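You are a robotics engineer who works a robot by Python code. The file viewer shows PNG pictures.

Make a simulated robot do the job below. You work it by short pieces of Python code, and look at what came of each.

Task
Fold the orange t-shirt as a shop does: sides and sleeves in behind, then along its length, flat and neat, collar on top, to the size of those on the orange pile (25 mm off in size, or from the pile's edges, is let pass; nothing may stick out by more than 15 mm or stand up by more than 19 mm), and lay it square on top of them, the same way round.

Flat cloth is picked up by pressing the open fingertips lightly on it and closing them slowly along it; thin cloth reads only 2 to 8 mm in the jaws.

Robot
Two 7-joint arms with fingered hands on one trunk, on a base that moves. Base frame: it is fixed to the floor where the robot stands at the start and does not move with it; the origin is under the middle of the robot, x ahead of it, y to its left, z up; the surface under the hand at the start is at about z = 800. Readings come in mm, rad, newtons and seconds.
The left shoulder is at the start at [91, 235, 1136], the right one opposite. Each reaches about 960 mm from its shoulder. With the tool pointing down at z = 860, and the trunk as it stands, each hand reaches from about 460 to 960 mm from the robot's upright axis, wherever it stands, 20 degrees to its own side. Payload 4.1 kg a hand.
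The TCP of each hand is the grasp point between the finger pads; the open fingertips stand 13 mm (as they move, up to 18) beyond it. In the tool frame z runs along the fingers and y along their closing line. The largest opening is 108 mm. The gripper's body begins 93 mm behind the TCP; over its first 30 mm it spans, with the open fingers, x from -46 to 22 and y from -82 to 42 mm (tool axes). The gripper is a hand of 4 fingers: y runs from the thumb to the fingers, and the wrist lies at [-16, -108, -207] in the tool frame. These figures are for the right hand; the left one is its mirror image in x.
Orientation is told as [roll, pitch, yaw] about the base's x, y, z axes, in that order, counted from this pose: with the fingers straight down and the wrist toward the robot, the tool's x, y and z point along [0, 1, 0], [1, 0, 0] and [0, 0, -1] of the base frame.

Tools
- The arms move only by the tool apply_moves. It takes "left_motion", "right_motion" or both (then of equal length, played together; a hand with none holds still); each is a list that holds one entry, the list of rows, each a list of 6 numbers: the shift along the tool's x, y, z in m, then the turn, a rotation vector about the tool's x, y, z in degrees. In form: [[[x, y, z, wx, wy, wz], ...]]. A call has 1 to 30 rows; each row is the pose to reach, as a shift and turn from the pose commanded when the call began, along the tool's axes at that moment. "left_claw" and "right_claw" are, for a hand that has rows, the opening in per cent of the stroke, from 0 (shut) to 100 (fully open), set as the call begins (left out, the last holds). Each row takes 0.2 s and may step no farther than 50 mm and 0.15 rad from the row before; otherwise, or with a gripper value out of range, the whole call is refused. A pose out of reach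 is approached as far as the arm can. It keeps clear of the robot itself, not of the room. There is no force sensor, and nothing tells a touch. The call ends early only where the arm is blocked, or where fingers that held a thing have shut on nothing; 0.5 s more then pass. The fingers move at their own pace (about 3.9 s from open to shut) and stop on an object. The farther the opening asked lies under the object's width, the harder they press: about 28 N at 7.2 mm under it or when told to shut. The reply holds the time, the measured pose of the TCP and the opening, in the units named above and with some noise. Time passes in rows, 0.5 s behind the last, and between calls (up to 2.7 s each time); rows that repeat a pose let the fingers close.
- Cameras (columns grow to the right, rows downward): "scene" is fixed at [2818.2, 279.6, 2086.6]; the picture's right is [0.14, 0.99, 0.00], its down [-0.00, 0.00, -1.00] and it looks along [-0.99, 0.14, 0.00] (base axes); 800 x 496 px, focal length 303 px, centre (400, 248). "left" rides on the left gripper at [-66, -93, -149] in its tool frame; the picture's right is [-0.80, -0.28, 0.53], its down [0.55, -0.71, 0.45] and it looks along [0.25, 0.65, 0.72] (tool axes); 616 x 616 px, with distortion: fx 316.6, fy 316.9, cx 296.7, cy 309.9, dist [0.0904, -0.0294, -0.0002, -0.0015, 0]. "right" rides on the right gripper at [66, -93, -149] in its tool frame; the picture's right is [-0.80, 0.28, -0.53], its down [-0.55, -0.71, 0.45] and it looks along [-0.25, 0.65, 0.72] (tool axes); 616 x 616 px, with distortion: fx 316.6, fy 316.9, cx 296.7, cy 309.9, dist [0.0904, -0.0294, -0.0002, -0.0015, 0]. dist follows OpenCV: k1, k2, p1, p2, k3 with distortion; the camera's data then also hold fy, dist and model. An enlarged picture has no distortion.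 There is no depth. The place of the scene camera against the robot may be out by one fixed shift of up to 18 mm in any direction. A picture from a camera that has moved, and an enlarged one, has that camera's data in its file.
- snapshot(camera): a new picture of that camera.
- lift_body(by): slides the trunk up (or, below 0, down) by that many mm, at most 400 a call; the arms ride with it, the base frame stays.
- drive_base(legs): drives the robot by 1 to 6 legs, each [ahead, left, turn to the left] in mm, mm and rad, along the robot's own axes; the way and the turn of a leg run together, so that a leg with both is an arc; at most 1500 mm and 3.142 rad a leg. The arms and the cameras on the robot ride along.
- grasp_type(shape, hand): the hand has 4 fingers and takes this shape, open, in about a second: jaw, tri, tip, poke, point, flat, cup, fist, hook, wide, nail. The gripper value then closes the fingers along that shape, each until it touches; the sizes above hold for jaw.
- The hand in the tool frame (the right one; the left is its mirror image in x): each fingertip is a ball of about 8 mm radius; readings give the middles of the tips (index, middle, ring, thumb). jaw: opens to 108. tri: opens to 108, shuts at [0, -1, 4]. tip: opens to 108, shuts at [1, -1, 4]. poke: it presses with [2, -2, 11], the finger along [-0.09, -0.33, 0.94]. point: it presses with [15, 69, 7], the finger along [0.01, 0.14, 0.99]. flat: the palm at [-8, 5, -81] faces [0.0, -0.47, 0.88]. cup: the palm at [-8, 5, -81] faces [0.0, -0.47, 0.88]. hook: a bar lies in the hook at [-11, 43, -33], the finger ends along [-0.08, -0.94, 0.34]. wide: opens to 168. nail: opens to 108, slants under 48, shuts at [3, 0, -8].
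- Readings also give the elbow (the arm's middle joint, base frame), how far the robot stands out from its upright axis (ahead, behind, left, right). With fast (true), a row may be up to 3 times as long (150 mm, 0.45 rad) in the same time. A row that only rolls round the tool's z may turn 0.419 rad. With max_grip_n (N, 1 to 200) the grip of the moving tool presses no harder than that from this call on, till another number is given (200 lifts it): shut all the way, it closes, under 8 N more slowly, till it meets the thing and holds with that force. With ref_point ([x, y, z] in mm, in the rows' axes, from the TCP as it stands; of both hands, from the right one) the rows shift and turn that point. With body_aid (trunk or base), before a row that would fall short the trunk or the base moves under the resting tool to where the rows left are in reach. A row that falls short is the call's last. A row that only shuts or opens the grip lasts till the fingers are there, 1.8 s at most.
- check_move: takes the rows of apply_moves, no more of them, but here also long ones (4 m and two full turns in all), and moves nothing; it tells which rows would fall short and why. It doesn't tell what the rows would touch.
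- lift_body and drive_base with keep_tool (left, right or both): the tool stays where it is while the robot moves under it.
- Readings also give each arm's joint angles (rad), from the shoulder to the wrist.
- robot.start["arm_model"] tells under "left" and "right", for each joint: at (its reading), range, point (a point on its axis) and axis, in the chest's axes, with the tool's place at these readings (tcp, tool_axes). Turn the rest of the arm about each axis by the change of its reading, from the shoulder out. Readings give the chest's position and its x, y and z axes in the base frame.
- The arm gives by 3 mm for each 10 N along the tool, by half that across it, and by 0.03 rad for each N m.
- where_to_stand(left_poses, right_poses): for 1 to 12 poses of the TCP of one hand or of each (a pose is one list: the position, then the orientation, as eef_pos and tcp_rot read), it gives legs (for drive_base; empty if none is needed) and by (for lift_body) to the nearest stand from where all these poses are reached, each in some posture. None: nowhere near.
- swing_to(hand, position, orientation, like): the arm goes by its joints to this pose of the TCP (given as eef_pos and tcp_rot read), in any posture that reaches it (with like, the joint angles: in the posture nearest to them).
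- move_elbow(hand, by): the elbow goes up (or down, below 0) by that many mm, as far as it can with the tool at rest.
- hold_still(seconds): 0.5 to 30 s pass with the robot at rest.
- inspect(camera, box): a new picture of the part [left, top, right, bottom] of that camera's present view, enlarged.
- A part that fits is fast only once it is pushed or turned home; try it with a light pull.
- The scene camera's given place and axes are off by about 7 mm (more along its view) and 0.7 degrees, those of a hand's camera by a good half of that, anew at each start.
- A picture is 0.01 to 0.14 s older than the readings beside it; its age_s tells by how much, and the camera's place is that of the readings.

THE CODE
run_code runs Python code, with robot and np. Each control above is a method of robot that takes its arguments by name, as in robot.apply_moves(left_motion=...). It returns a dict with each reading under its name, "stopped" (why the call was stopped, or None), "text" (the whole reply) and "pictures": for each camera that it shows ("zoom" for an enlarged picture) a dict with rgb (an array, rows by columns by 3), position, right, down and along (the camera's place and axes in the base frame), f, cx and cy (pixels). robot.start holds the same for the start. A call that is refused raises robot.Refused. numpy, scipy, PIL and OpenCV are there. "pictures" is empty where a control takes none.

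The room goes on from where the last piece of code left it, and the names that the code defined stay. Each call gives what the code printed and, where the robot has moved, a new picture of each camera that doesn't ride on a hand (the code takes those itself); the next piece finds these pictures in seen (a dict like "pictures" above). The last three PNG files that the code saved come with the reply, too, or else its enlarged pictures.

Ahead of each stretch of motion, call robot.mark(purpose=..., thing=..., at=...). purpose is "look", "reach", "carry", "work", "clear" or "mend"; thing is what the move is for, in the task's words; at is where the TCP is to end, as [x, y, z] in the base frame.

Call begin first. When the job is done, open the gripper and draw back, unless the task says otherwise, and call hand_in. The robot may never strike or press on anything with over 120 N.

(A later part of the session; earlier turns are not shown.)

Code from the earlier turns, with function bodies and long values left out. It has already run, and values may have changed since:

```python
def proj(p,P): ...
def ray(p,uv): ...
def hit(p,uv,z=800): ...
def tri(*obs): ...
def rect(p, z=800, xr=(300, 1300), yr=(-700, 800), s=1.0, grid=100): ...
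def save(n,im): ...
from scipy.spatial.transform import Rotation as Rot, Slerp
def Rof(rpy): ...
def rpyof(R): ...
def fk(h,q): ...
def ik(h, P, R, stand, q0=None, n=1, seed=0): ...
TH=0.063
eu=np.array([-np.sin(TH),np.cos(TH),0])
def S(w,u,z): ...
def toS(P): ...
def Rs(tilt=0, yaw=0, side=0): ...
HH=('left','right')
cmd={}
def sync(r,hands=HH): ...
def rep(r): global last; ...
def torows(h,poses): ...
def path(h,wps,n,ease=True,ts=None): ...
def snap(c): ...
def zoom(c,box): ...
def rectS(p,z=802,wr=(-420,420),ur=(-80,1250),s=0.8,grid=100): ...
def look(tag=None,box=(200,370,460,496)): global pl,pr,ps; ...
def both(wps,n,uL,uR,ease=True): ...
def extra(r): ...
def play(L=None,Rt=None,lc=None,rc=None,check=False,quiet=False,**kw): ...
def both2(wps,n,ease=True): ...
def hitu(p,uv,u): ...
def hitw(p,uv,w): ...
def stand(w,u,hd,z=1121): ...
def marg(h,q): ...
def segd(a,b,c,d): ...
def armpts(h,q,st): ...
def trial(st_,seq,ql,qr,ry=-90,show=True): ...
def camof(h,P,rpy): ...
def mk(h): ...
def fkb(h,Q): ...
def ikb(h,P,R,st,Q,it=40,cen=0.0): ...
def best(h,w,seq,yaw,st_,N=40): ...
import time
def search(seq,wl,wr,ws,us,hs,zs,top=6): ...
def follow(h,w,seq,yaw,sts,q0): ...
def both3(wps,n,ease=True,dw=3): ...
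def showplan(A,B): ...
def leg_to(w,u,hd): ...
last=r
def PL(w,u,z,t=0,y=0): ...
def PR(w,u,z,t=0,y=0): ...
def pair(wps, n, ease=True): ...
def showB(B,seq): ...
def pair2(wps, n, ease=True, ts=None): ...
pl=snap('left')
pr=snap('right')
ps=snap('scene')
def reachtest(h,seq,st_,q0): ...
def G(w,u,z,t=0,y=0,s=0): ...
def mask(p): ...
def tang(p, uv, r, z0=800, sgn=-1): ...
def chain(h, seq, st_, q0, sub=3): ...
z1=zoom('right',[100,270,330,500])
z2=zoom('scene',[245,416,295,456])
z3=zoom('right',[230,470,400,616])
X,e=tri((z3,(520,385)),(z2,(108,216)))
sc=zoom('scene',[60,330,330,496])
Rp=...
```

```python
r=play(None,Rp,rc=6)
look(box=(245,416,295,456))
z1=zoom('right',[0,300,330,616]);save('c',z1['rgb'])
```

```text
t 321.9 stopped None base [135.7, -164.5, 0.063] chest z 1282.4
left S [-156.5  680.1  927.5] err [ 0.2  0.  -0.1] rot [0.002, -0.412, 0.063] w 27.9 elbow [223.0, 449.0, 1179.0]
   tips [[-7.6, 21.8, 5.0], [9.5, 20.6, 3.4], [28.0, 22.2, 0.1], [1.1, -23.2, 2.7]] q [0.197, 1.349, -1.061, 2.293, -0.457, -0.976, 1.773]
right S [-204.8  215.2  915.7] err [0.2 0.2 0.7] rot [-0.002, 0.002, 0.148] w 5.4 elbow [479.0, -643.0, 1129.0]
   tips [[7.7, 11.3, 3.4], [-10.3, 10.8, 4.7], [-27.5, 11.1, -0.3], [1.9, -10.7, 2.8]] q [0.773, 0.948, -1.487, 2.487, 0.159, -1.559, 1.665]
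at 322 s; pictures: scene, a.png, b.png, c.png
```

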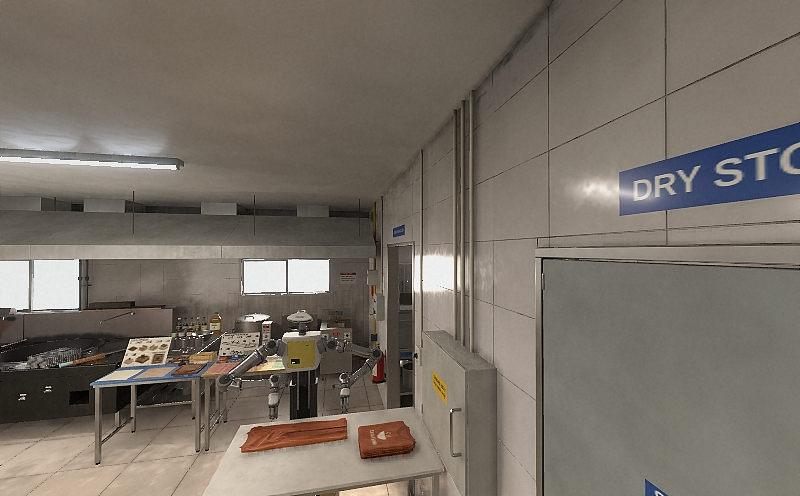

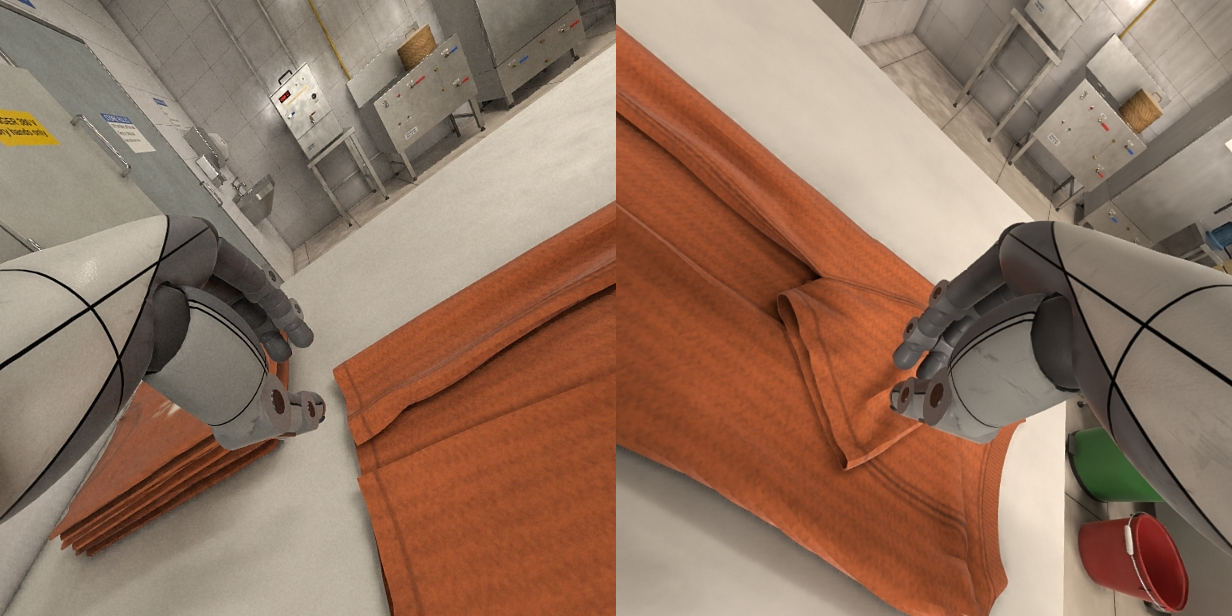

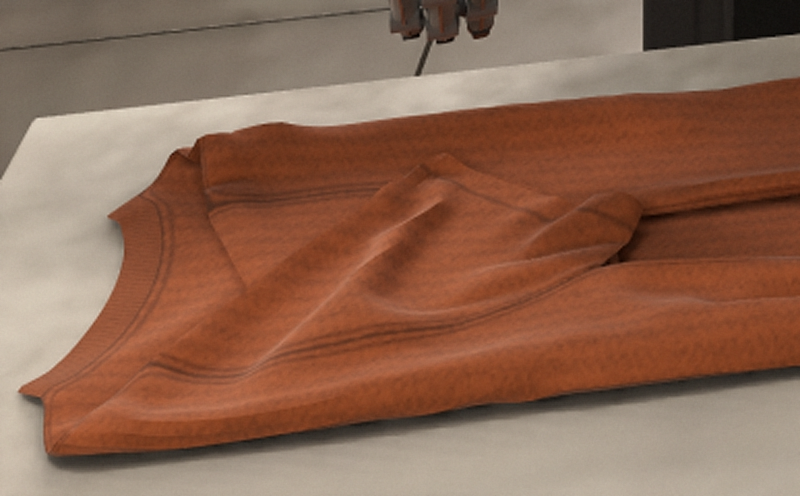

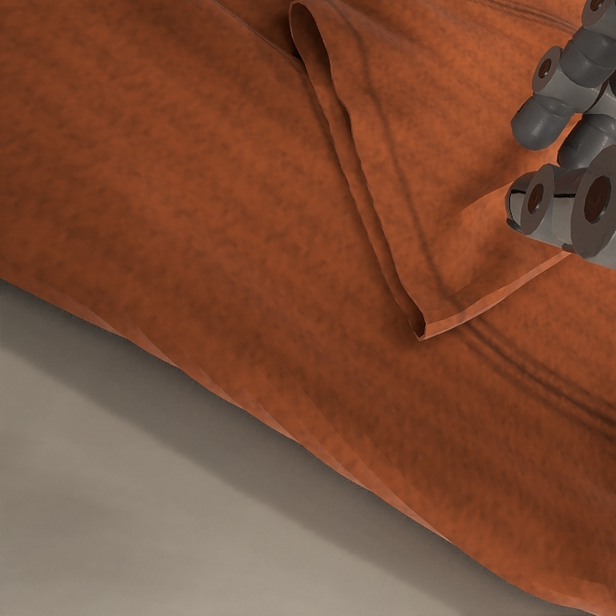

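```python
base=[(684,900,0),(684,813,0),(520,1000,12),(375,1040,25),(230,990,38),(81,838,45),(50,880,10),(45,818,0),(250,1100,0),(330,1190,0)]
res=[];t0=time.time()
for bw in (-620,-660,-700):
  for bu in (120,170,220,270):
    for hd in (5,15,25,35):
      for cz in (1180,1282):
        if np.hypot(bw+325,bu+20)<345: continue
        st_=(bw,bu,hd,cz)
        a=chain('left',[(-232,u,z,-t,-90) for u,z,t in base],st_,[1.45,0.25,-1.35,1.75,1.85,-1.25,-0.85],2)
        b=chain('right',[(-68,u,z,t,90) for u,z,t in base],st_,[0.6,1.15,-0.8,1.95,1.1,-0.8,0.0],2)
        res.append((a[0]+b[0],st_,a[:2],b[:2]))
res.sort(key=lambda x:(x[0],-min(x[2][1],x[3][1])))
for x in res[:12]: print(x)
print(time.time()-t0)
```

```text
(0, (-620, 170, 25, 1180), (0, 0.12), (0, 0.15))
(0, (-620, 220, 15, 1180), (0, 0.1), (0, 0.21))
(1, (-620, 270, 15, 1180), (1, 0.03), (0, 0.26))
(20, (-660, 120, 35, 1180), (0, 0.04), (20, 0.25))
(23, (-660, 270, 5, 1180), (0, 0.09), (23, 0.03))
(23, (-660, 270, 15, 1180), (23, 0.03), (0, 0.36))
(32, (-660, 220, 15, 1180), (0, 0.16), (32, 0.15))
(37, (-620, 220, 25, 1180), (37, 0.03), (0, 0.15))
(42, (-620, 270, 5, 1180), (42, 0.03), (0, 0.1))
(55, (-620, 220, 15, 1282), (0, 0.08), (55, 0.09))
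(66, (-660, 220, 25, 1180), (66, 0.03), (0, 0.29))
(67, (-620, 170, 35, 1180), (67, 0.03), (0, 0.08))
22.192373275756836
at 322 s; pictures: none, as the robot has not moved
```

```python
st_=(-620,210,17,1180)
for h,w,sg,y,q0 in (('left',-232,-1,-90,[1.45,0.25,-1.35,1.75,1.85,-1.25,-0.85]),('right',-68,1,90,[0.6,1.15,-0.8,1.95,1.1,-0.8,0.0])):
    a=chain(h,[(w,u,z,sg*t,y) for u,z,t in base],st_,q0,3);print(h,a[:2])
    for x,q,p in zip(base,a[2],a[3]): print('  ',x,q,'elbow',toS(p[3]).round(),'wrist',toS(p[5]).round())
pile=[(700,1200,0),(800,1170,-10),(930,1040,-15),(1070,890,-10),(1090,880,10)]
res=[]
for bw in (-440,-490,-540):
  for bu in (600,680,760):
    for hd in (15,25,35,45):
      for cz in (1180,1282):
        st_=(bw,bu,hd,cz)
        a=chain('left',[(-24,u,z,-t,-90) for u,z,t in pile],st_,[1.45,0.25,-1.35,1.75,1.85,-1.25,-0.85],2)
        b=chain('right',[(156,u,z,t,90) for u,z,t in pile],st_,[0.6,1.15,-0.8,1.95,1.1,-0.8,0.0],2)
        res.append((a[0]+b[0],st_,a[:2],b[:2],toS(a[3][3][3]).round()))
res.sort(key=lambda x:(x[0],-min(x[2][1],x[3][1])))
for x in res[:12]: print(x)
```

```text
left (0, 0.13)
   (684, 900, 0) [ 1.07  1.43 -1.19  1.89  2.22 -1.16 -1.37] elbow [-538.  840. 1212.] wrist [-216.  792. 1107.]
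   (684, 813, 0) [ 0.96  1.33 -1.24  1.82  2.13 -1.07 -1.44] elbow [-522.  837. 1167.] wrist [-216.  792. 1020.]
   (520, 1000, 12) [ 1.4   1.29 -1.22  2.32  1.97 -1.13 -0.61] elbow [-466.  815. 1261.] wrist [-216.  583. 1225.]
   (375, 1040, 25) [ 1.69  0.87 -1.29  2.35  1.83 -1.24 -0.05] elbow [-327.  709. 1305.] wrist [-216.  386. 1273.]
   (230, 990, 38) [ 1.85  0.34 -1.44  2.1   1.74 -1.31  0.23] elbow [-235.  520. 1307.] wrist [-216.  188. 1220.]
   (81, 838, 45) [ 1.76 -0.24 -1.63  1.54  1.63 -1.29  0.22] elbow [-240.  327. 1196.] wrist [-216.   11. 1061.]
   (50, 880, 10) [ 1.6   0.07 -1.56  1.9   1.27 -0.86  0.37] elbow [-217.  456. 1180.] wrist [-216.  121. 1103.]
   (45, 818, 0) [ 1.39  0.1  -1.65  1.88  1.02 -0.7   0.37] elbow [-230.  487. 1103.] wrist [-216.  153. 1025.]
   (250, 1100, 0) [ 1.79  0.82 -1.26  2.3   1.94 -0.81 -0.03] elbow [-319.  685. 1336.] wrist [-216.  358. 1307.]
   (330, 1190, 0) [ 1.8   1.03 -1.06  2.2   2.29 -1.05 -0.27] elbow [-382.  735. 1357.] wrist [-216.  438. 1397.]
right (0, 0.23)
   (684, 900, 0) [ 1.44 -0.07 -1.14  0.89  1.35 -0.93 -0.11] elbow [-176.  255. 1120.] wrist [ -52.  576. 1107.]
   (684, 813, 0) [ 1.38 -0.17 -1.26  0.67  1.46 -0.78 -0.27] elbow [-205.  276. 1090.] wrist [ -52.  576. 1020.]
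   (520, 1000, 12) [ 1.35  0.58 -1.2   1.8   1.26 -0.78  0.27] elbow [ -83.   30. 1154.] wrist [ -52.  371. 1180.]
   (375, 1040, 25) [ 1.13  1.01 -1.04  2.17  1.34 -0.57  0.16] elbow [-118. -146. 1150.] wrist [ -52.  189. 1182.]
   (230, 990, 38) [ 0.68  1.32 -0.73  2.21  2.19 -0.4  -0.81] elbow [-220. -278. 1129.] wrist [ -52.   17. 1086.]
   (81, 838, 45) [ 0.04  1.05 -0.19  1.81  2.44 -0.97 -1.47] elbow [-345. -299.  987.] wrist [ -52. -142.  908.]
   (50, 880, 10) [ 0.35  1.46 -0.54  2.16  1.94 -0.78 -0.79] elbow [-289. -328. 1144.] wrist [ -52.  -93. 1065.]
   (45, 818, 0) [ 0.4   1.37 -0.71  2.16  1.62 -0.84 -0.61] elbow [-272. -313. 1112.] wrist [ -52.  -63. 1025.]
   (250, 1100, 0) [ 1.15  1.08 -0.66  2.18  1.71 -1.29  0.07] elbow [-127. -169. 1181.] wrist [ -52.  142. 1307.]
   (330, 1190, 0) [ 1.44  0.91 -0.73  1.98  1.76 -1.38  0.16] elbow [ -95.  -82. 1241.] wrist [ -52.  222. 1397.]
(0, (-540, 760, 25, 1282), (0, 0.63), (0, 0.64), array([-333., 1289., 1153.]))
(0, (-540, 680, 35, 1282), (0, 0.57), (0, 0.61), array([-337., 1170., 1164.]))
(0, (-490, 680, 25, 1180), (0, 0.6), (0, 0.54), array([-346., 1267., 1097.]))
(0, (-490, 680, 25, 1282), (0, 0.54), (0, 0.53), array([-338., 1249., 1160.]))
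(0, (-490, 760, 25, 1282), (0, 0.52), (0, 0.52), array([-324., 1320., 1156.]))
(0, (-490, 760, 25, 1180), (0, 0.56), (0, 0.51), array([-328., 1336., 1093.]))
(0, (-490, 680, 35, 1180), (0, 0.57), (0, 0.5), array([-350., 1236., 1094.]))
(0, (-540, 680, 35, 1180), (0, 0.52), (0, 0.49), array([-350., 1201., 1106.]))
(0, (-540, 760, 15, 1180), (0, 0.59), (0, 0.49), array([-327., 1335., 1106.]))
(0, (-540, 760, 25, 1180), (0, 0.65), (0, 0.49), array([-337., 1310., 1094.]))
(0, (-490, 760, 35, 1180), (0, 0.52), (0, 0.46), array([-338., 1307., 1091.]))
(0, (-490, 680, 45, 1180), (0, 0.48), (0, 0.45), array([-349., 1194., 1106.]))
at 322 s; pictures: none, as the robot has not moved
```

```python
def pre(w,u,st1):
    # where a point must be now so that it rides to (w,u) when the base goes to stand st1
    x,y,h=last['robot x, y, heading'];b0=toS([x,y,0])[:2];h0=np.degrees(h-TH)
    a=np.radians(h0-st1[2]);d=np.array([w-st1[0],u-st1[1]])
    return b0+np.array([[np.cos(a),-np.sin(a)],[np.sin(a),np.cos(a)]])@d,h0-st1[2]
ST=(-620,210,17)
(pLw,pLu),dy=pre(-232,680,ST);(pRw,pRu),_=pre(-68,676,ST);print(pLw,pLu,pRw,pRu,dy)
Lp=path('left',[G(-150,690,985,8,-40),G(pLw,pLu,1005,0,-90+dy)],21)
Rp=path('right',[G(-110,330,985,0,30),G(pRw,pRu,1005,0,90+dy)],21)
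for seq in (Lp,Rp):
    print(max(np.linalg.norm(a[0]-b[0]) for a,b in zip(seq,seq[1:])),max(Rot.from_matrix(a[1]@b[1].T).magnitude() for a,b in zip(seq,seq[1:])))
play(Lp,Rp,check=True)
```

```text
-140.53905346665596 687.1230138702048 15.125439692390842 635.3488352718239 -17.0
7.069365622055689 0.1338912125611092
29.484862201569424 0.07236582891504854
every row is in reach
left fingertips at the last pose, as now bent (base frame): [[609.0, 183.0, 1000.0], [625.0, 179.0, 1001.0], [644.0, 174.0, 1005.0], [628.0, 225.0, 1002.0]]
right fingertips at the last pose, as now bent (base frame): [[776.0, 173.0, 1002.0], [794.0, 169.0, 1001.0], [810.0, 165.0, 1006.0], [778.0, 150.0, 1003.0]]
at 322 s; pictures: scene
```

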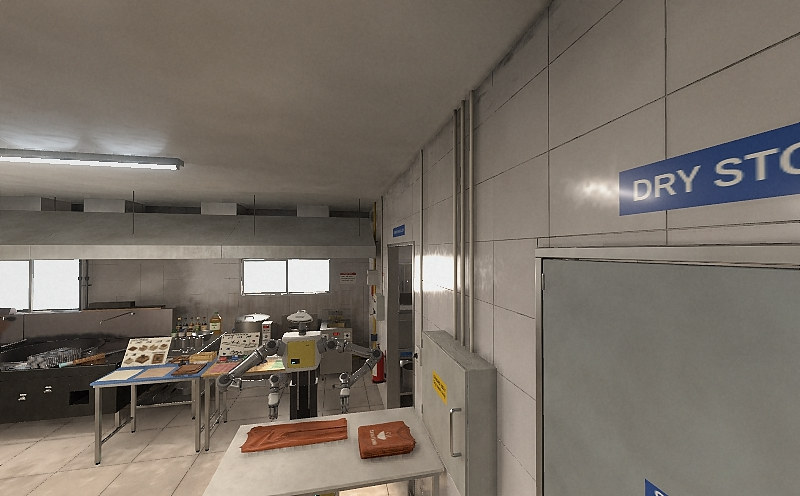

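```python
robot.mark(purpose='reach',thing='orange t-shirt, hem',at=[float(x) for x in S(-68,680,903)])
r=play(Lp,Rp,lc=40,rc=40,quiet=True)
r=robot.drive_base(legs=[leg_to(*ST)]);extra(r);sync(r);last=r
r=robot.lift_body(by=-100);extra(r);sync(r);rep(r)
look(box=(215,380,385,486))
save('c',np.hstack([rectS(pl,z=808,wr=(-340,60),ur=(400,780),s=1.6,grid=50),rectS(pr,z=808,wr=(-340,60),ur=(400,780),s=1.6,grid=50)]))
```

```text
t 330.9 stopped None base [167.9, -301.3, 0.361] chest z 1180.9
left S [-231.9  680.8  905. ] err [0. 0. 0.] rot [0.004, -0.003, -1.511] w 40.8 elbow [233.0, 323.0, 1271.0]
   tips [[-8.8, 28.9, 5.7], [9.9, 29.3, 5.5], [27.7, 30.6, -0.1], [1.5, -29.9, 2.7]] q [1.433, 1.436, -1.642, 1.902, 2.375, -1.025, -1.477]
right S [-67.2 676.4 907. ] err [0. 0. 0.] rot [-0.002, 0.002, 1.627] w 39.4 elbow [634.0, -247.0, 1151.0]
   tips [[7.4, 29.0, 4.4], [-10.3, 29.1, 3.3], [-27.2, 30.1, 0.9], [-2.5, -29.9, 2.8]] q [1.515, 0.037, -1.323, 1.018, 1.477, -0.831, -0.009]
at 331 s; pictures: scene, a.png, b.png, c.png
```

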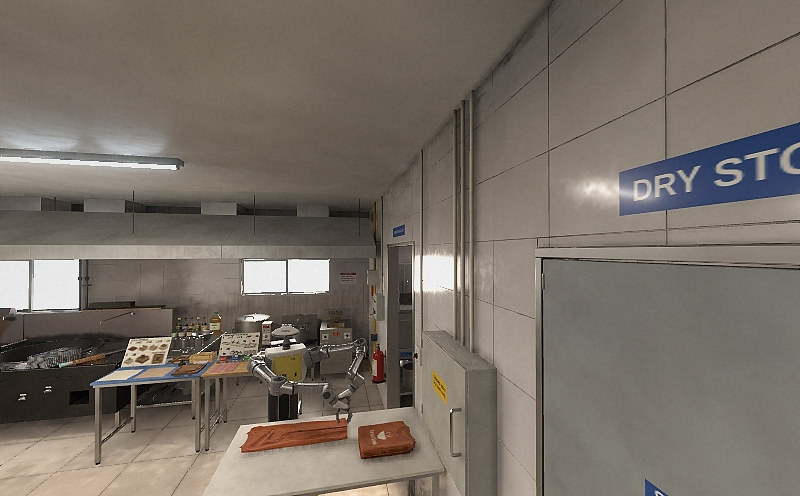

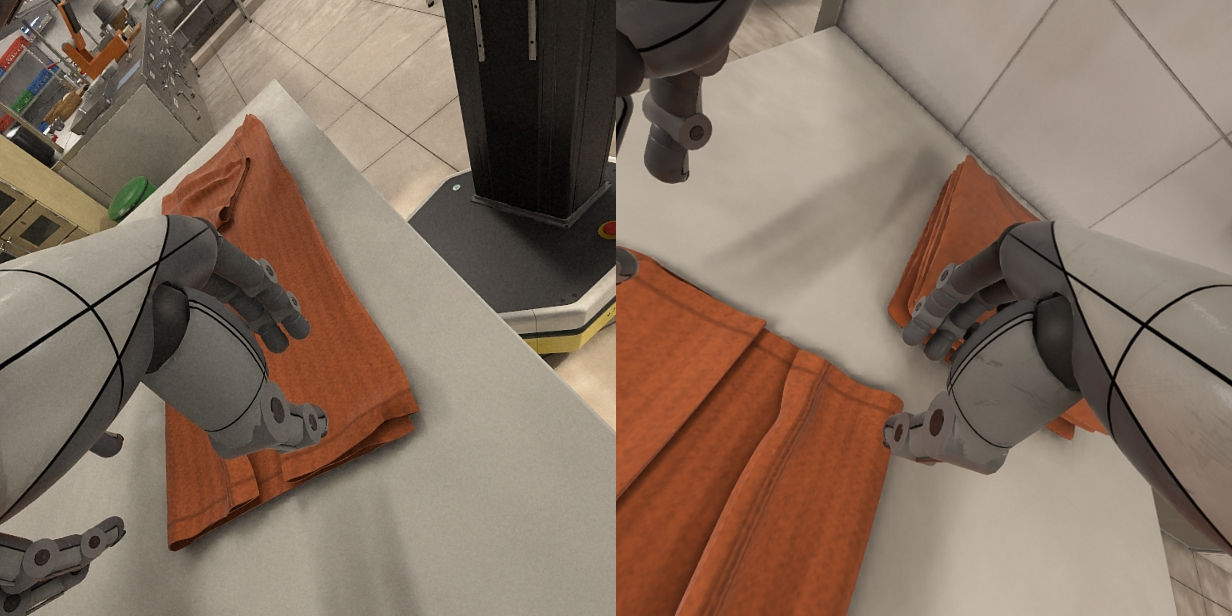

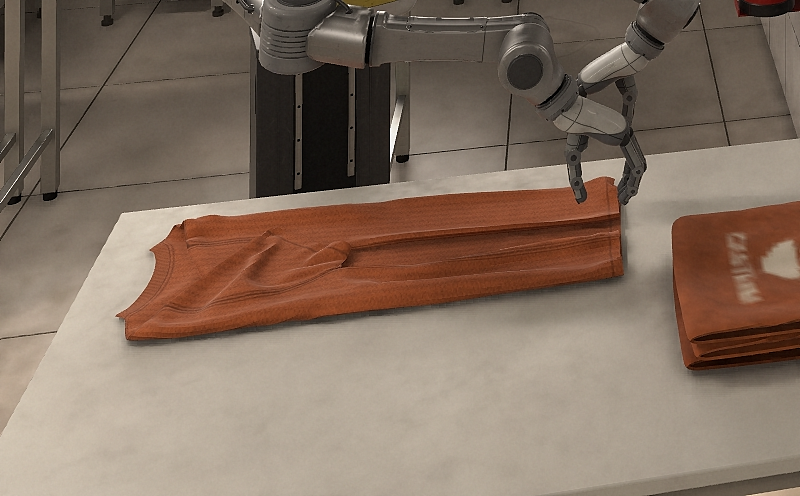

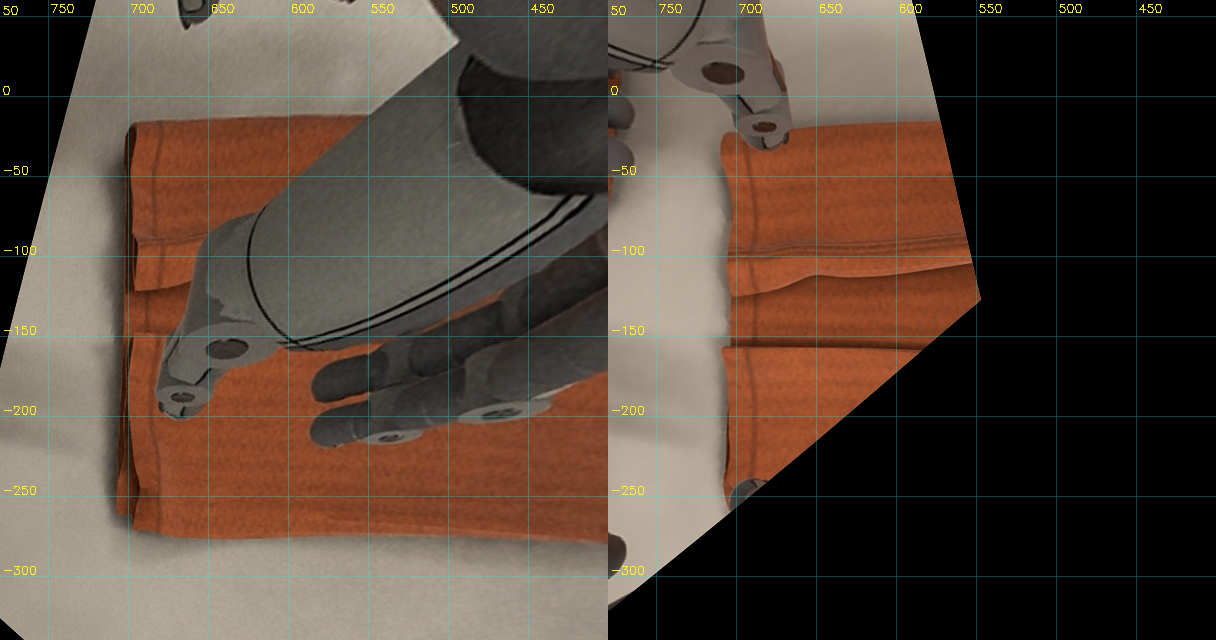

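```python
def pr2(wps,n,wL,wR,ts=None,ease=True):
    # wps: u,z,tilt,dw
    if ts is None:
        c=np.array([toS(cmd['left'][0])[1:]]+[x[:2] for x in wps],float);tt=np.array([np.degrees(np.arcsin(-cmd['left'][1][:,2]@-eu))]+[x[2] for x in wps])
        d=np.linalg.norm(np.diff(c,axis=0),axis=1)+1.5*np.abs(np.diff(tt))+1e-6;ts=np.r_[0,np.cumsum(d)]/d.sum()
    return path('left',[PL(wL+e,u,z,t) for u,z,t,e in wps],n,ease,ts),path('right',[PR(wR+e,u,z,t) for u,z,t,e in wps],n,ease,ts)
fold=[(655,875,3,0),(520,1000,12,-1),(375,1040,25,-2),(230,990,37,-3),(120,890,43,-4),(82,842,45,-4)]
L,Rt=pr2([(684,840,0,0),(684,814,0,0)]+fold+[(50,885,15,-4),(45,820,0,-4)],30,-232,-68)
play(L,Rt,check=True)
```

```text
left hand would fall short: row 23 (row 23: the arm would meet the robot's body; short by 11.0 mm and 0.0 rad; another posture of the arm reaches the last pose; with body_aid the robot looks for a place from which the rows are in reach)
left fingertips at the last pose, as now bent (base frame): [[560.0, -473.0, 814.0], [578.0, -471.0, 814.0], [597.0, -471.0, 819.0], [568.0, -413.0, 816.0]]
right fingertips at the last pose, as now bent (base frame): [[722.0, -404.0, 814.0], [740.0, -403.0, 814.0], [758.0, -401.0, 818.0], [736.0, -463.0, 815.0]]
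at 331 s; pictures: scene
```

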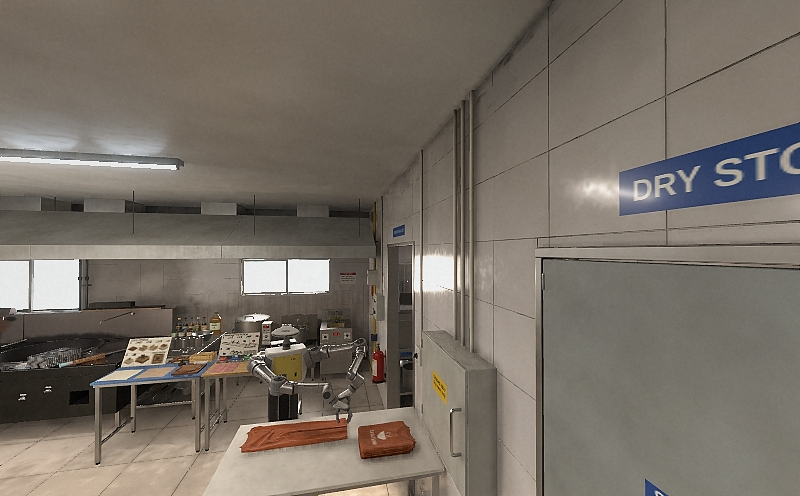

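```python
def chk(L,Rt):
    t=robot.check_move(left_motion=[torows('left',L)],right_motion=[torows('right',Rt)])['text'];return t.split('\n')[0][:230]
for tl in (38,32,26,20):
    f=[(u,z,t*tl/45,e) for u,z,t,e in fold]
    w0=[(684,840,0,0),(684,814,0,0)];w1=[(50,885,10,-4),(45,820,0,-4)]
    c=np.array([(680,905)]+[x[:2] for x in w0+fold+w1],float);d=np.linalg.norm(np.diff(c,axis=0),axis=1)+25;ts=np.r_[0,np.cumsum(d)]/d.sum()
    L,_=pr2(w0+f+w1,30,-232,-68,ts=ts);_,Rt=pr2(w0+fold+w1,30,-232,-68,ts=ts)
    print(tl,chk(L,Rt))
```

```text
38 every row is in reach
32 every row is in reach
26 every row is in reach
20 every row is in reach
at 331 s; pictures: scene
```

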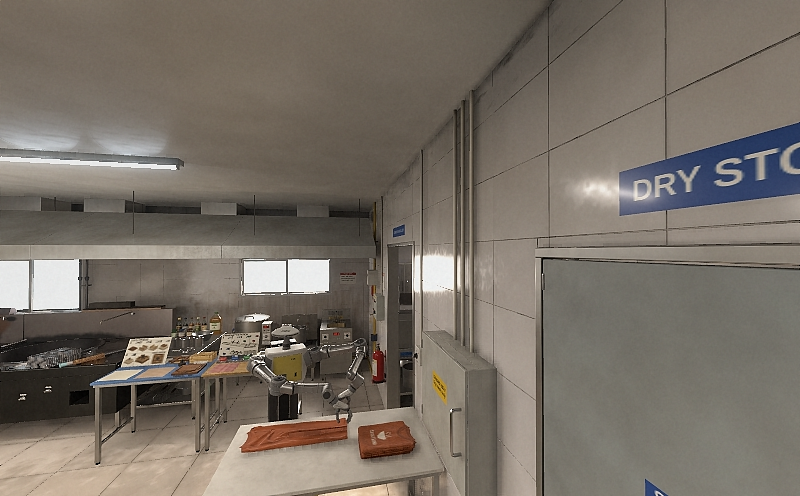

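```python
robot.mark(purpose='reach',thing='orange t-shirt, hem',at=[float(x) for x in S(-68,684,813)])
L=path('left',[PL(-232,684,840),PL(-232,684,814)],7);Rt=path('right',[PR(-68,684,840),PR(-68,684,813)],7)
r=play(L,Rt,lc=40,rc=40,quiet=True);print([toS(r[h+'_eef_pos']) for h in HH])
robot.mark(purpose='work',thing='orange t-shirt, fold it along its length',at=[float(x) for x in S(-72,82,842)])
r=play([cmd['left']]*2,[cmd['right']]*2,lc=0,rc=0)
c=np.array([(684,814)]+[x[:2] for x in fold],float);d=np.linalg.norm(np.diff(c,axis=0),axis=1);ts=np.r_[0,np.cumsum(d)]/d.sum()
L,_=pr2([(u,z,t*35/45,e) for u,z,t,e in fold],30,-232,-68,ts=ts);_,Rt=pr2(fold,30,-232,-68,ts=ts)
print(chk(L,Rt))
r=play(L[:9],Rt[:9],quiet=True)
look(box=(215,380,385,486))
```

```text
[array([-232. ,  683.6,  815.9]), array([-67. , 683.9, 815.7])]
t 335.7 stopped None base [167.9, -301.3, 0.361] chest z 1181.8
left S [-232.   684.3  815.7] err [0.  0.3 1.7] rot [0.003, -0.004, -1.513] w 3.1 elbow [260.0, 324.0, 1224.0]
   tips [[-2.7, 10.3, 4.6], [10.2, 8.3, 3.7], [27.8, 4.7, -0.4], [-1.4, -7.0, 2.8]] q [1.274, 1.328, -1.658, 1.806, 2.323, -0.92, -1.576]
right S [-66.7 684.4 815. ] err [1.2 0.4 2. ] rot [-0.002, -0.002, 1.637] w 0.0 elbow [594.0, -215.0, 1112.0]
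   tips [[8.3, -1.8, 3.3], [-12.1, 0.2, 3.8], [-27.1, -0.2, -0.3], [0.2, -18.4, 3.0]] q [1.452, -0.117, -1.442, 0.733, 1.63, -0.696, -0.227]
every row is in reach
at 339 s; pictures: scene, a.png, b.png
```

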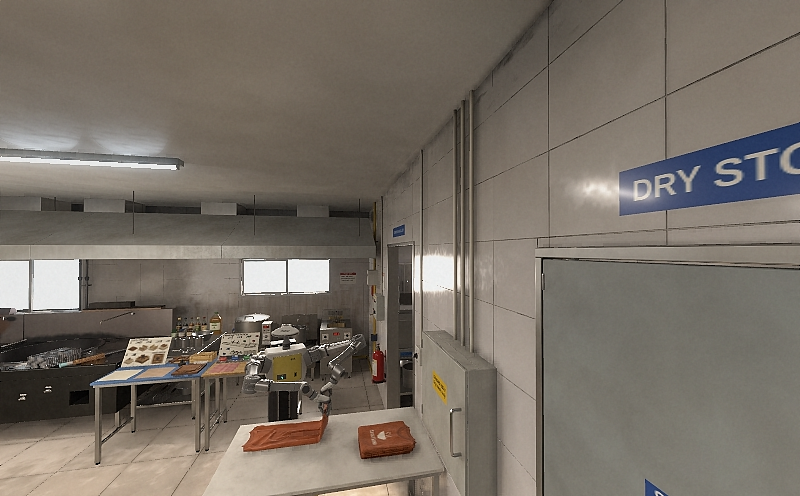

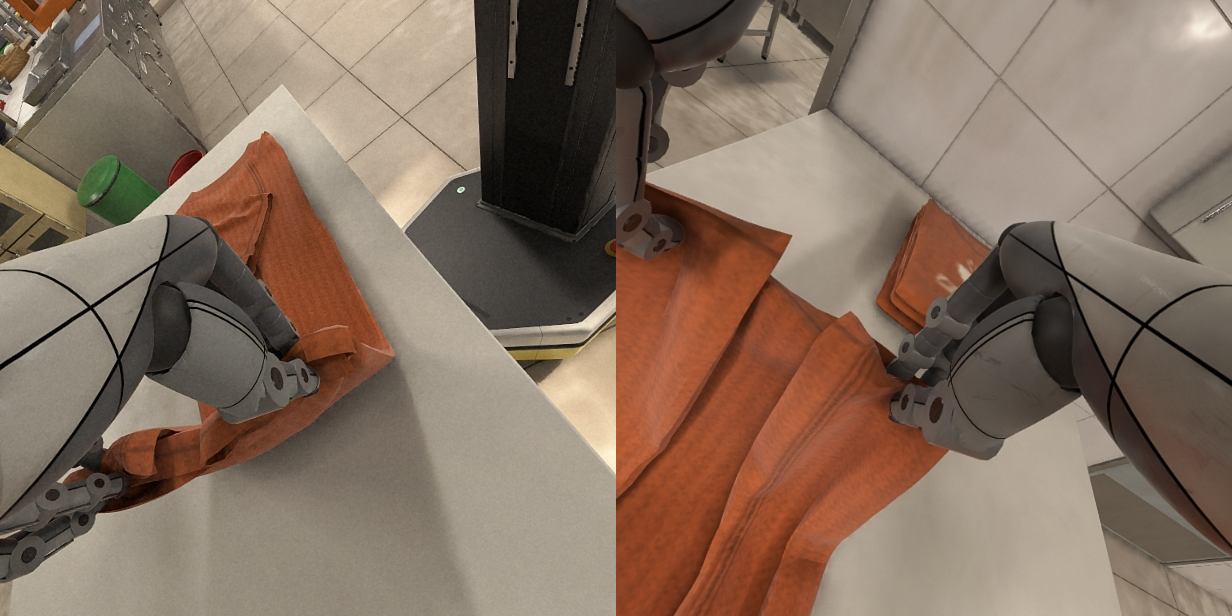

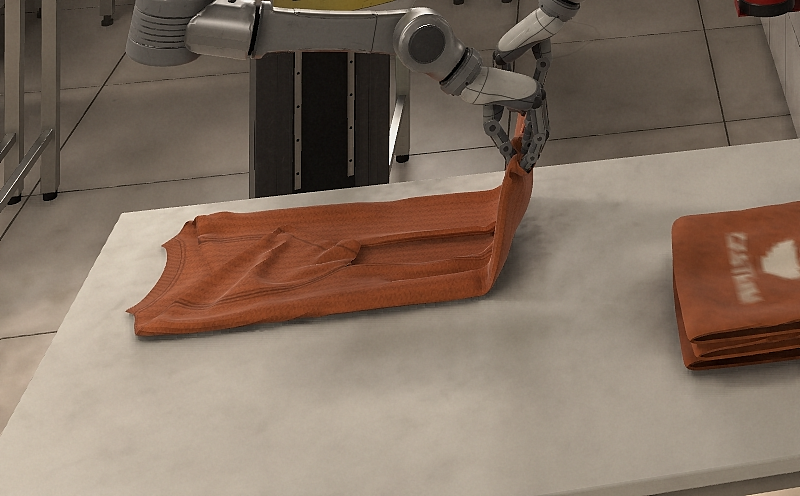

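```python
zs=zoom('scene',[232,412,300,462]);
save('a',rectS(zs,z=804,wr=(-340,40),ur=(-30,400),s=2,grid=50))
zl=zoom('left',[150,100,400,350]);save('b',rectS(zl,z=804,wr=(-340,40),ur=(-30,400),s=2,grid=50))
save('c',zoom('left',[60,280,420,540])['rgb'])
```

```text
at 343 s; pictures: a.png, b.png, c.png
```

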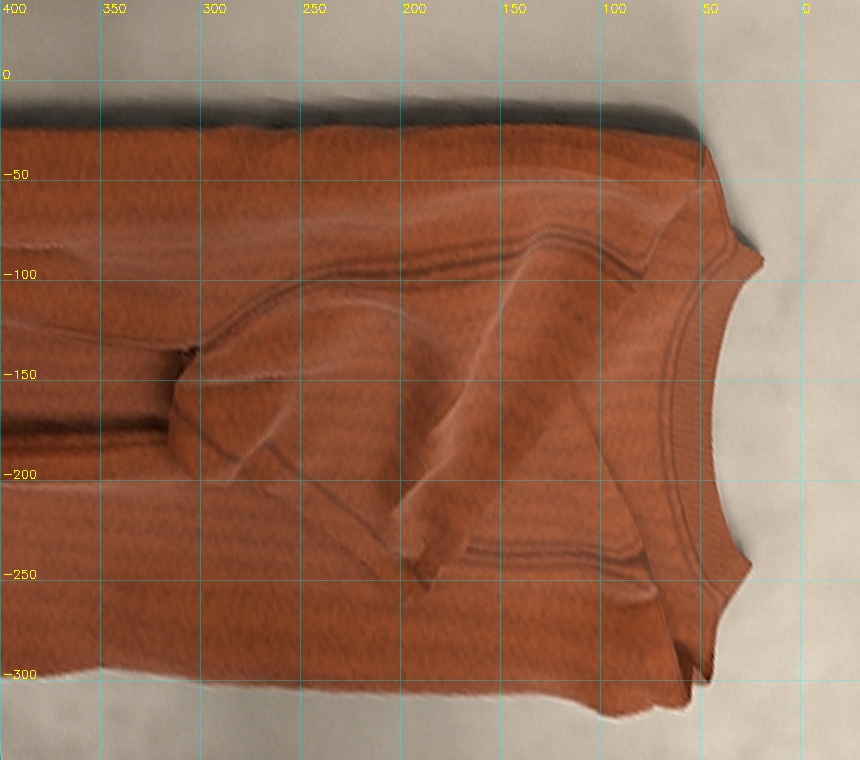

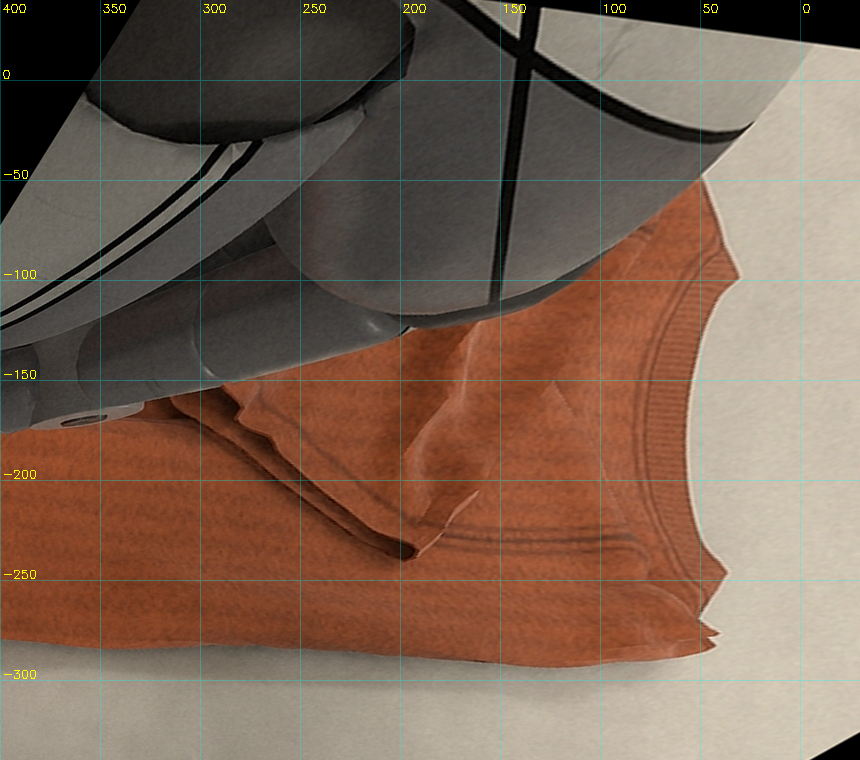

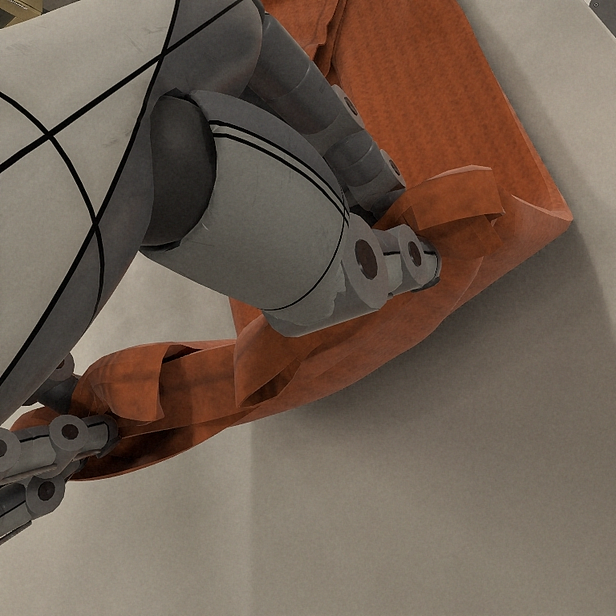

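```python
print(toS(cmd['left'][0]))
fold2=[(385,1040,25,-4),(240,990,37,-7),(132,892,43,-9),(94,843,45,-9)]
c=np.array([toS(cmd['left'][0])[1:]]+[x[:2] for x in fold2],float);d=np.linalg.norm(np.diff(c,axis=0),axis=1);ts=np.r_[0,np.cumsum(d)]/d.sum()
L,_=pr2([(u+2,z,t*35/45,e) for u,z,t,e in fold2],22,-232,-68,ts=ts);_,Rt=pr2([(u-2,z,t,e) for u,z,t,e in fold2],22,-232,-68,ts=ts)
t_=chk(L,Rt);print(t_)
if t_.startswith('every'):
    r=play(L,Rt)
    look(box=(215,400,325,468))
```

```text
[-232.6  567.9  970.3]
every row is in reach
t 352.5 stopped None base [167.9, -301.3, 0.361] chest z 1181.3
left S [-240.3   96.5  842. ] err [ 0.7  0.6 -1. ] rot [-0.004, 0.611, -1.51] w 2.7 elbow [555.0, -94.0, 1185.0]
   tips [[-2.7, 10.3, 4.6], [10.2, 8.3, 3.7], [27.8, 4.7, -0.4], [-1.4, -7.0, 2.8]] q [1.669, -0.084, -1.599, 1.759, 1.466, -1.204, 0.309]
right S [-75.4  92.5 840.7] err [ 1.5  0.6 -2.3] rot [-0.002, -0.785, 1.637] w 0.0 elbow [482.0, -798.0, 1000.0]
   tips [[8.7, 0.6, 4.4], [-9.7, 1.8, 5.4], [-26.7, 0.4, 1.3], [0.4, -16.2, 3.0]] q [0.054, 1.089, -0.232, 1.852, 2.47, -0.906, -1.491]
at 353 s; pictures: scene, a.png, b.png
```

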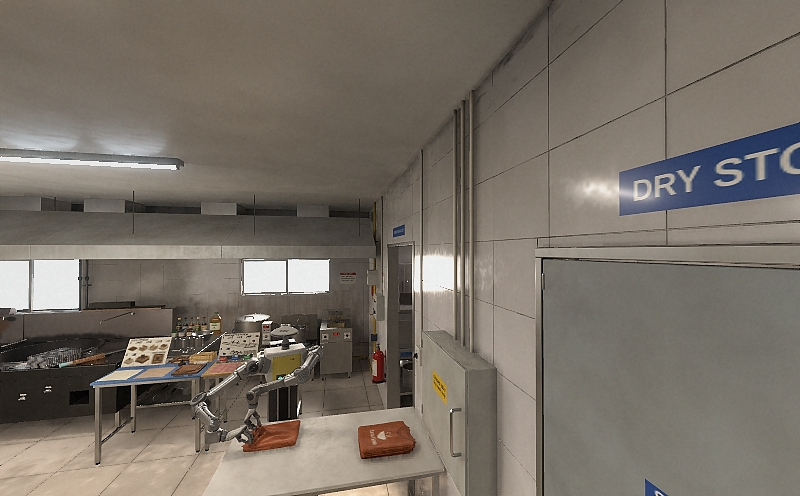

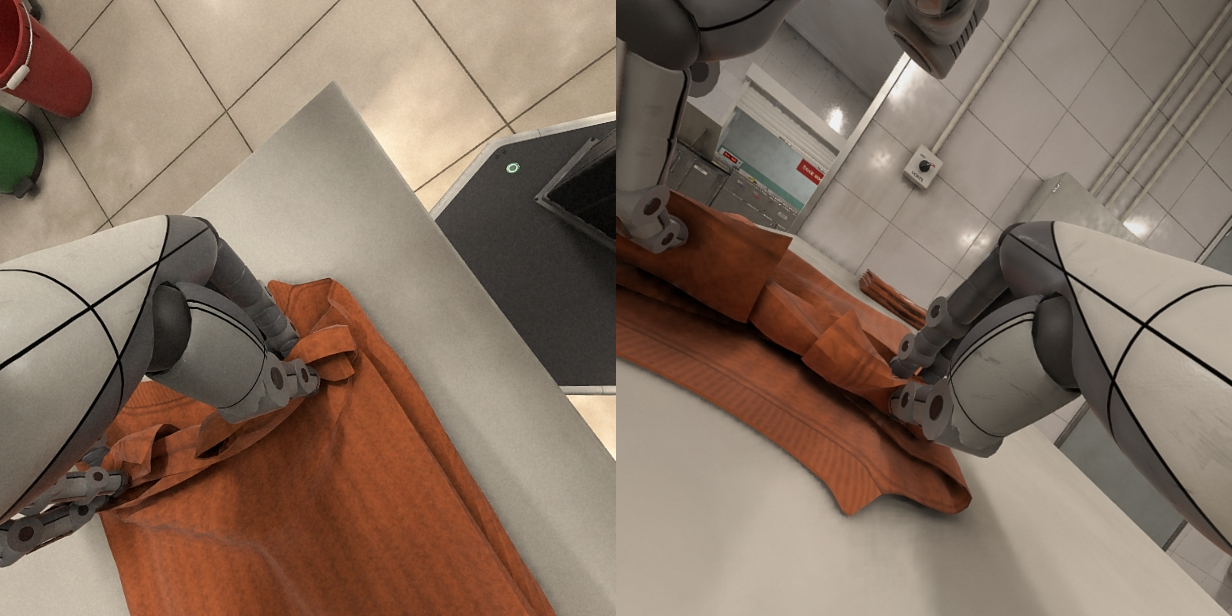

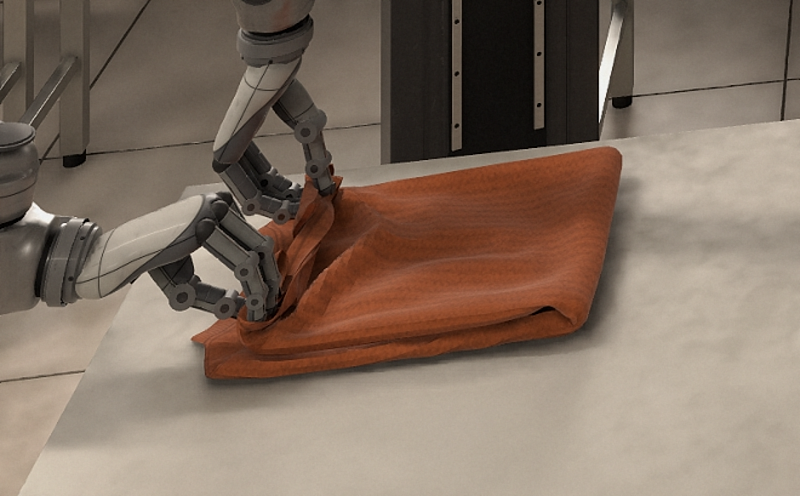

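```python
for nm,uv,z in [('fold far',(588,312),818),('fold mid',(608,235),818),('fold near',(622,165),822),('corner B',(207,375),803),('collar tip B',(192,338),803)]: print(nm,toS(hit(ps,uv,z)))
for nm,uv,z in [('tipB',(234,516),802),('cornerB',(352,505),806)]: print('R',nm,toS(hit(pr,uv,z)))
for nm,uv,z in [('tipA',(271,281),802),('cornerA',(332,279),812)]: print('L',nm,toS(hit(pl,uv,z)))
zs=zoom('scene',[275,415,315,455]);save('a',zs['rgb'])
```

```text
fold far [-33.8 363.4 818. ]
fold mid [-150.5  366.9  818. ]
fold near [-262.6  367.1  822. ]
corner B [-35.9  46.2 803. ]
collar tip B [-92.5  18.1 803. ]
R tipB [-90.8  24.5 802. ]
R cornerB [-21.4  61.9 806. ]
L tipA [-246.4   31.2  802. ]
L cornerA [-284.6   56.7  812. ]
at 353 s; pictures: a.png
```

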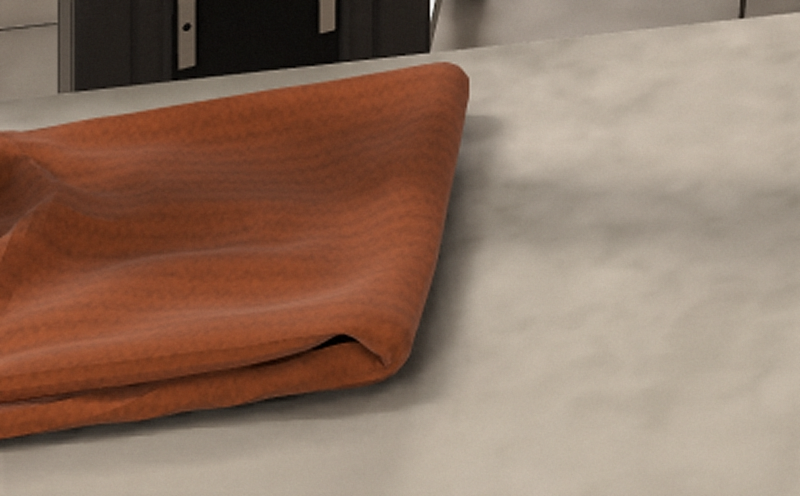

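```python
robot.mark(purpose='clear',thing='orange t-shirt, hem',at=[float(x) for x in S(-75,45,888)])
ts=np.array([0,0.27,0.52,0.74,1])
L=path('left',[PL(-241,86,851,24),PL(-241,62,849,9),PL(-242,40,852,0),PL(-246,45,888,0)],12,ts=ts)
Rt=path('right',[PR(-77,82,852,30),PR(-77,58,849,11),PR(-76,36,852,0),PR(-72,42,888,0)],12,ts=ts)
L=[cmd['left']]*2+L;Rt=[cmd['right']]*2+Rt
t_=chk(L,Rt);print(t_)
if t_.startswith('every'):
    r=play(L,Rt,lc=24,rc=24)
    look(box=(225,405,315,461))
    save('c',np.hstack([rectS(pl,z=815,wr=(-340,20),ur=(-30,330),s=1.7,grid=50),rectS(pr,z=815,wr=(-340,20),ur=(-30,330),s=1.7,grid=50)]))
```

```text
every row is in reach
t 356.6 stopped None base [167.9, -301.3, 0.361] chest z 1182.2
left S [-245.3   45.6  887.3] err [ 0.6  0.7 -0.7] rot [-0.004, 0.007, -1.511] w 25.2 elbow [546.0, 6.0, 1130.0]
   tips [[-8.9, 20.8, 4.4], [10.0, 21.5, 4.3], [27.9, 20.8, 0.5], [0.7, -21.6, 1.9]] q [1.445, 0.129, -1.508, 1.997, 1.096, -0.841, 0.387]
right S [-70.7  41.9 886.7] err [ 1.3  0.  -1.3] rot [0.002, -0.002, 1.63] w 26.9 elbow [549.0, -810.0, 1174.0]
   tips [[8.3, 21.4, 4.1], [-9.9, 20.8, 3.8], [-27.0, 21.0, -0.1], [-0.8, -22.5, 2.9]] q [0.508, 1.517, -0.695, 2.234, 1.768, -0.838, -0.578]
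at 357 s; pictures: scene, a.png, b.png, c.png
```

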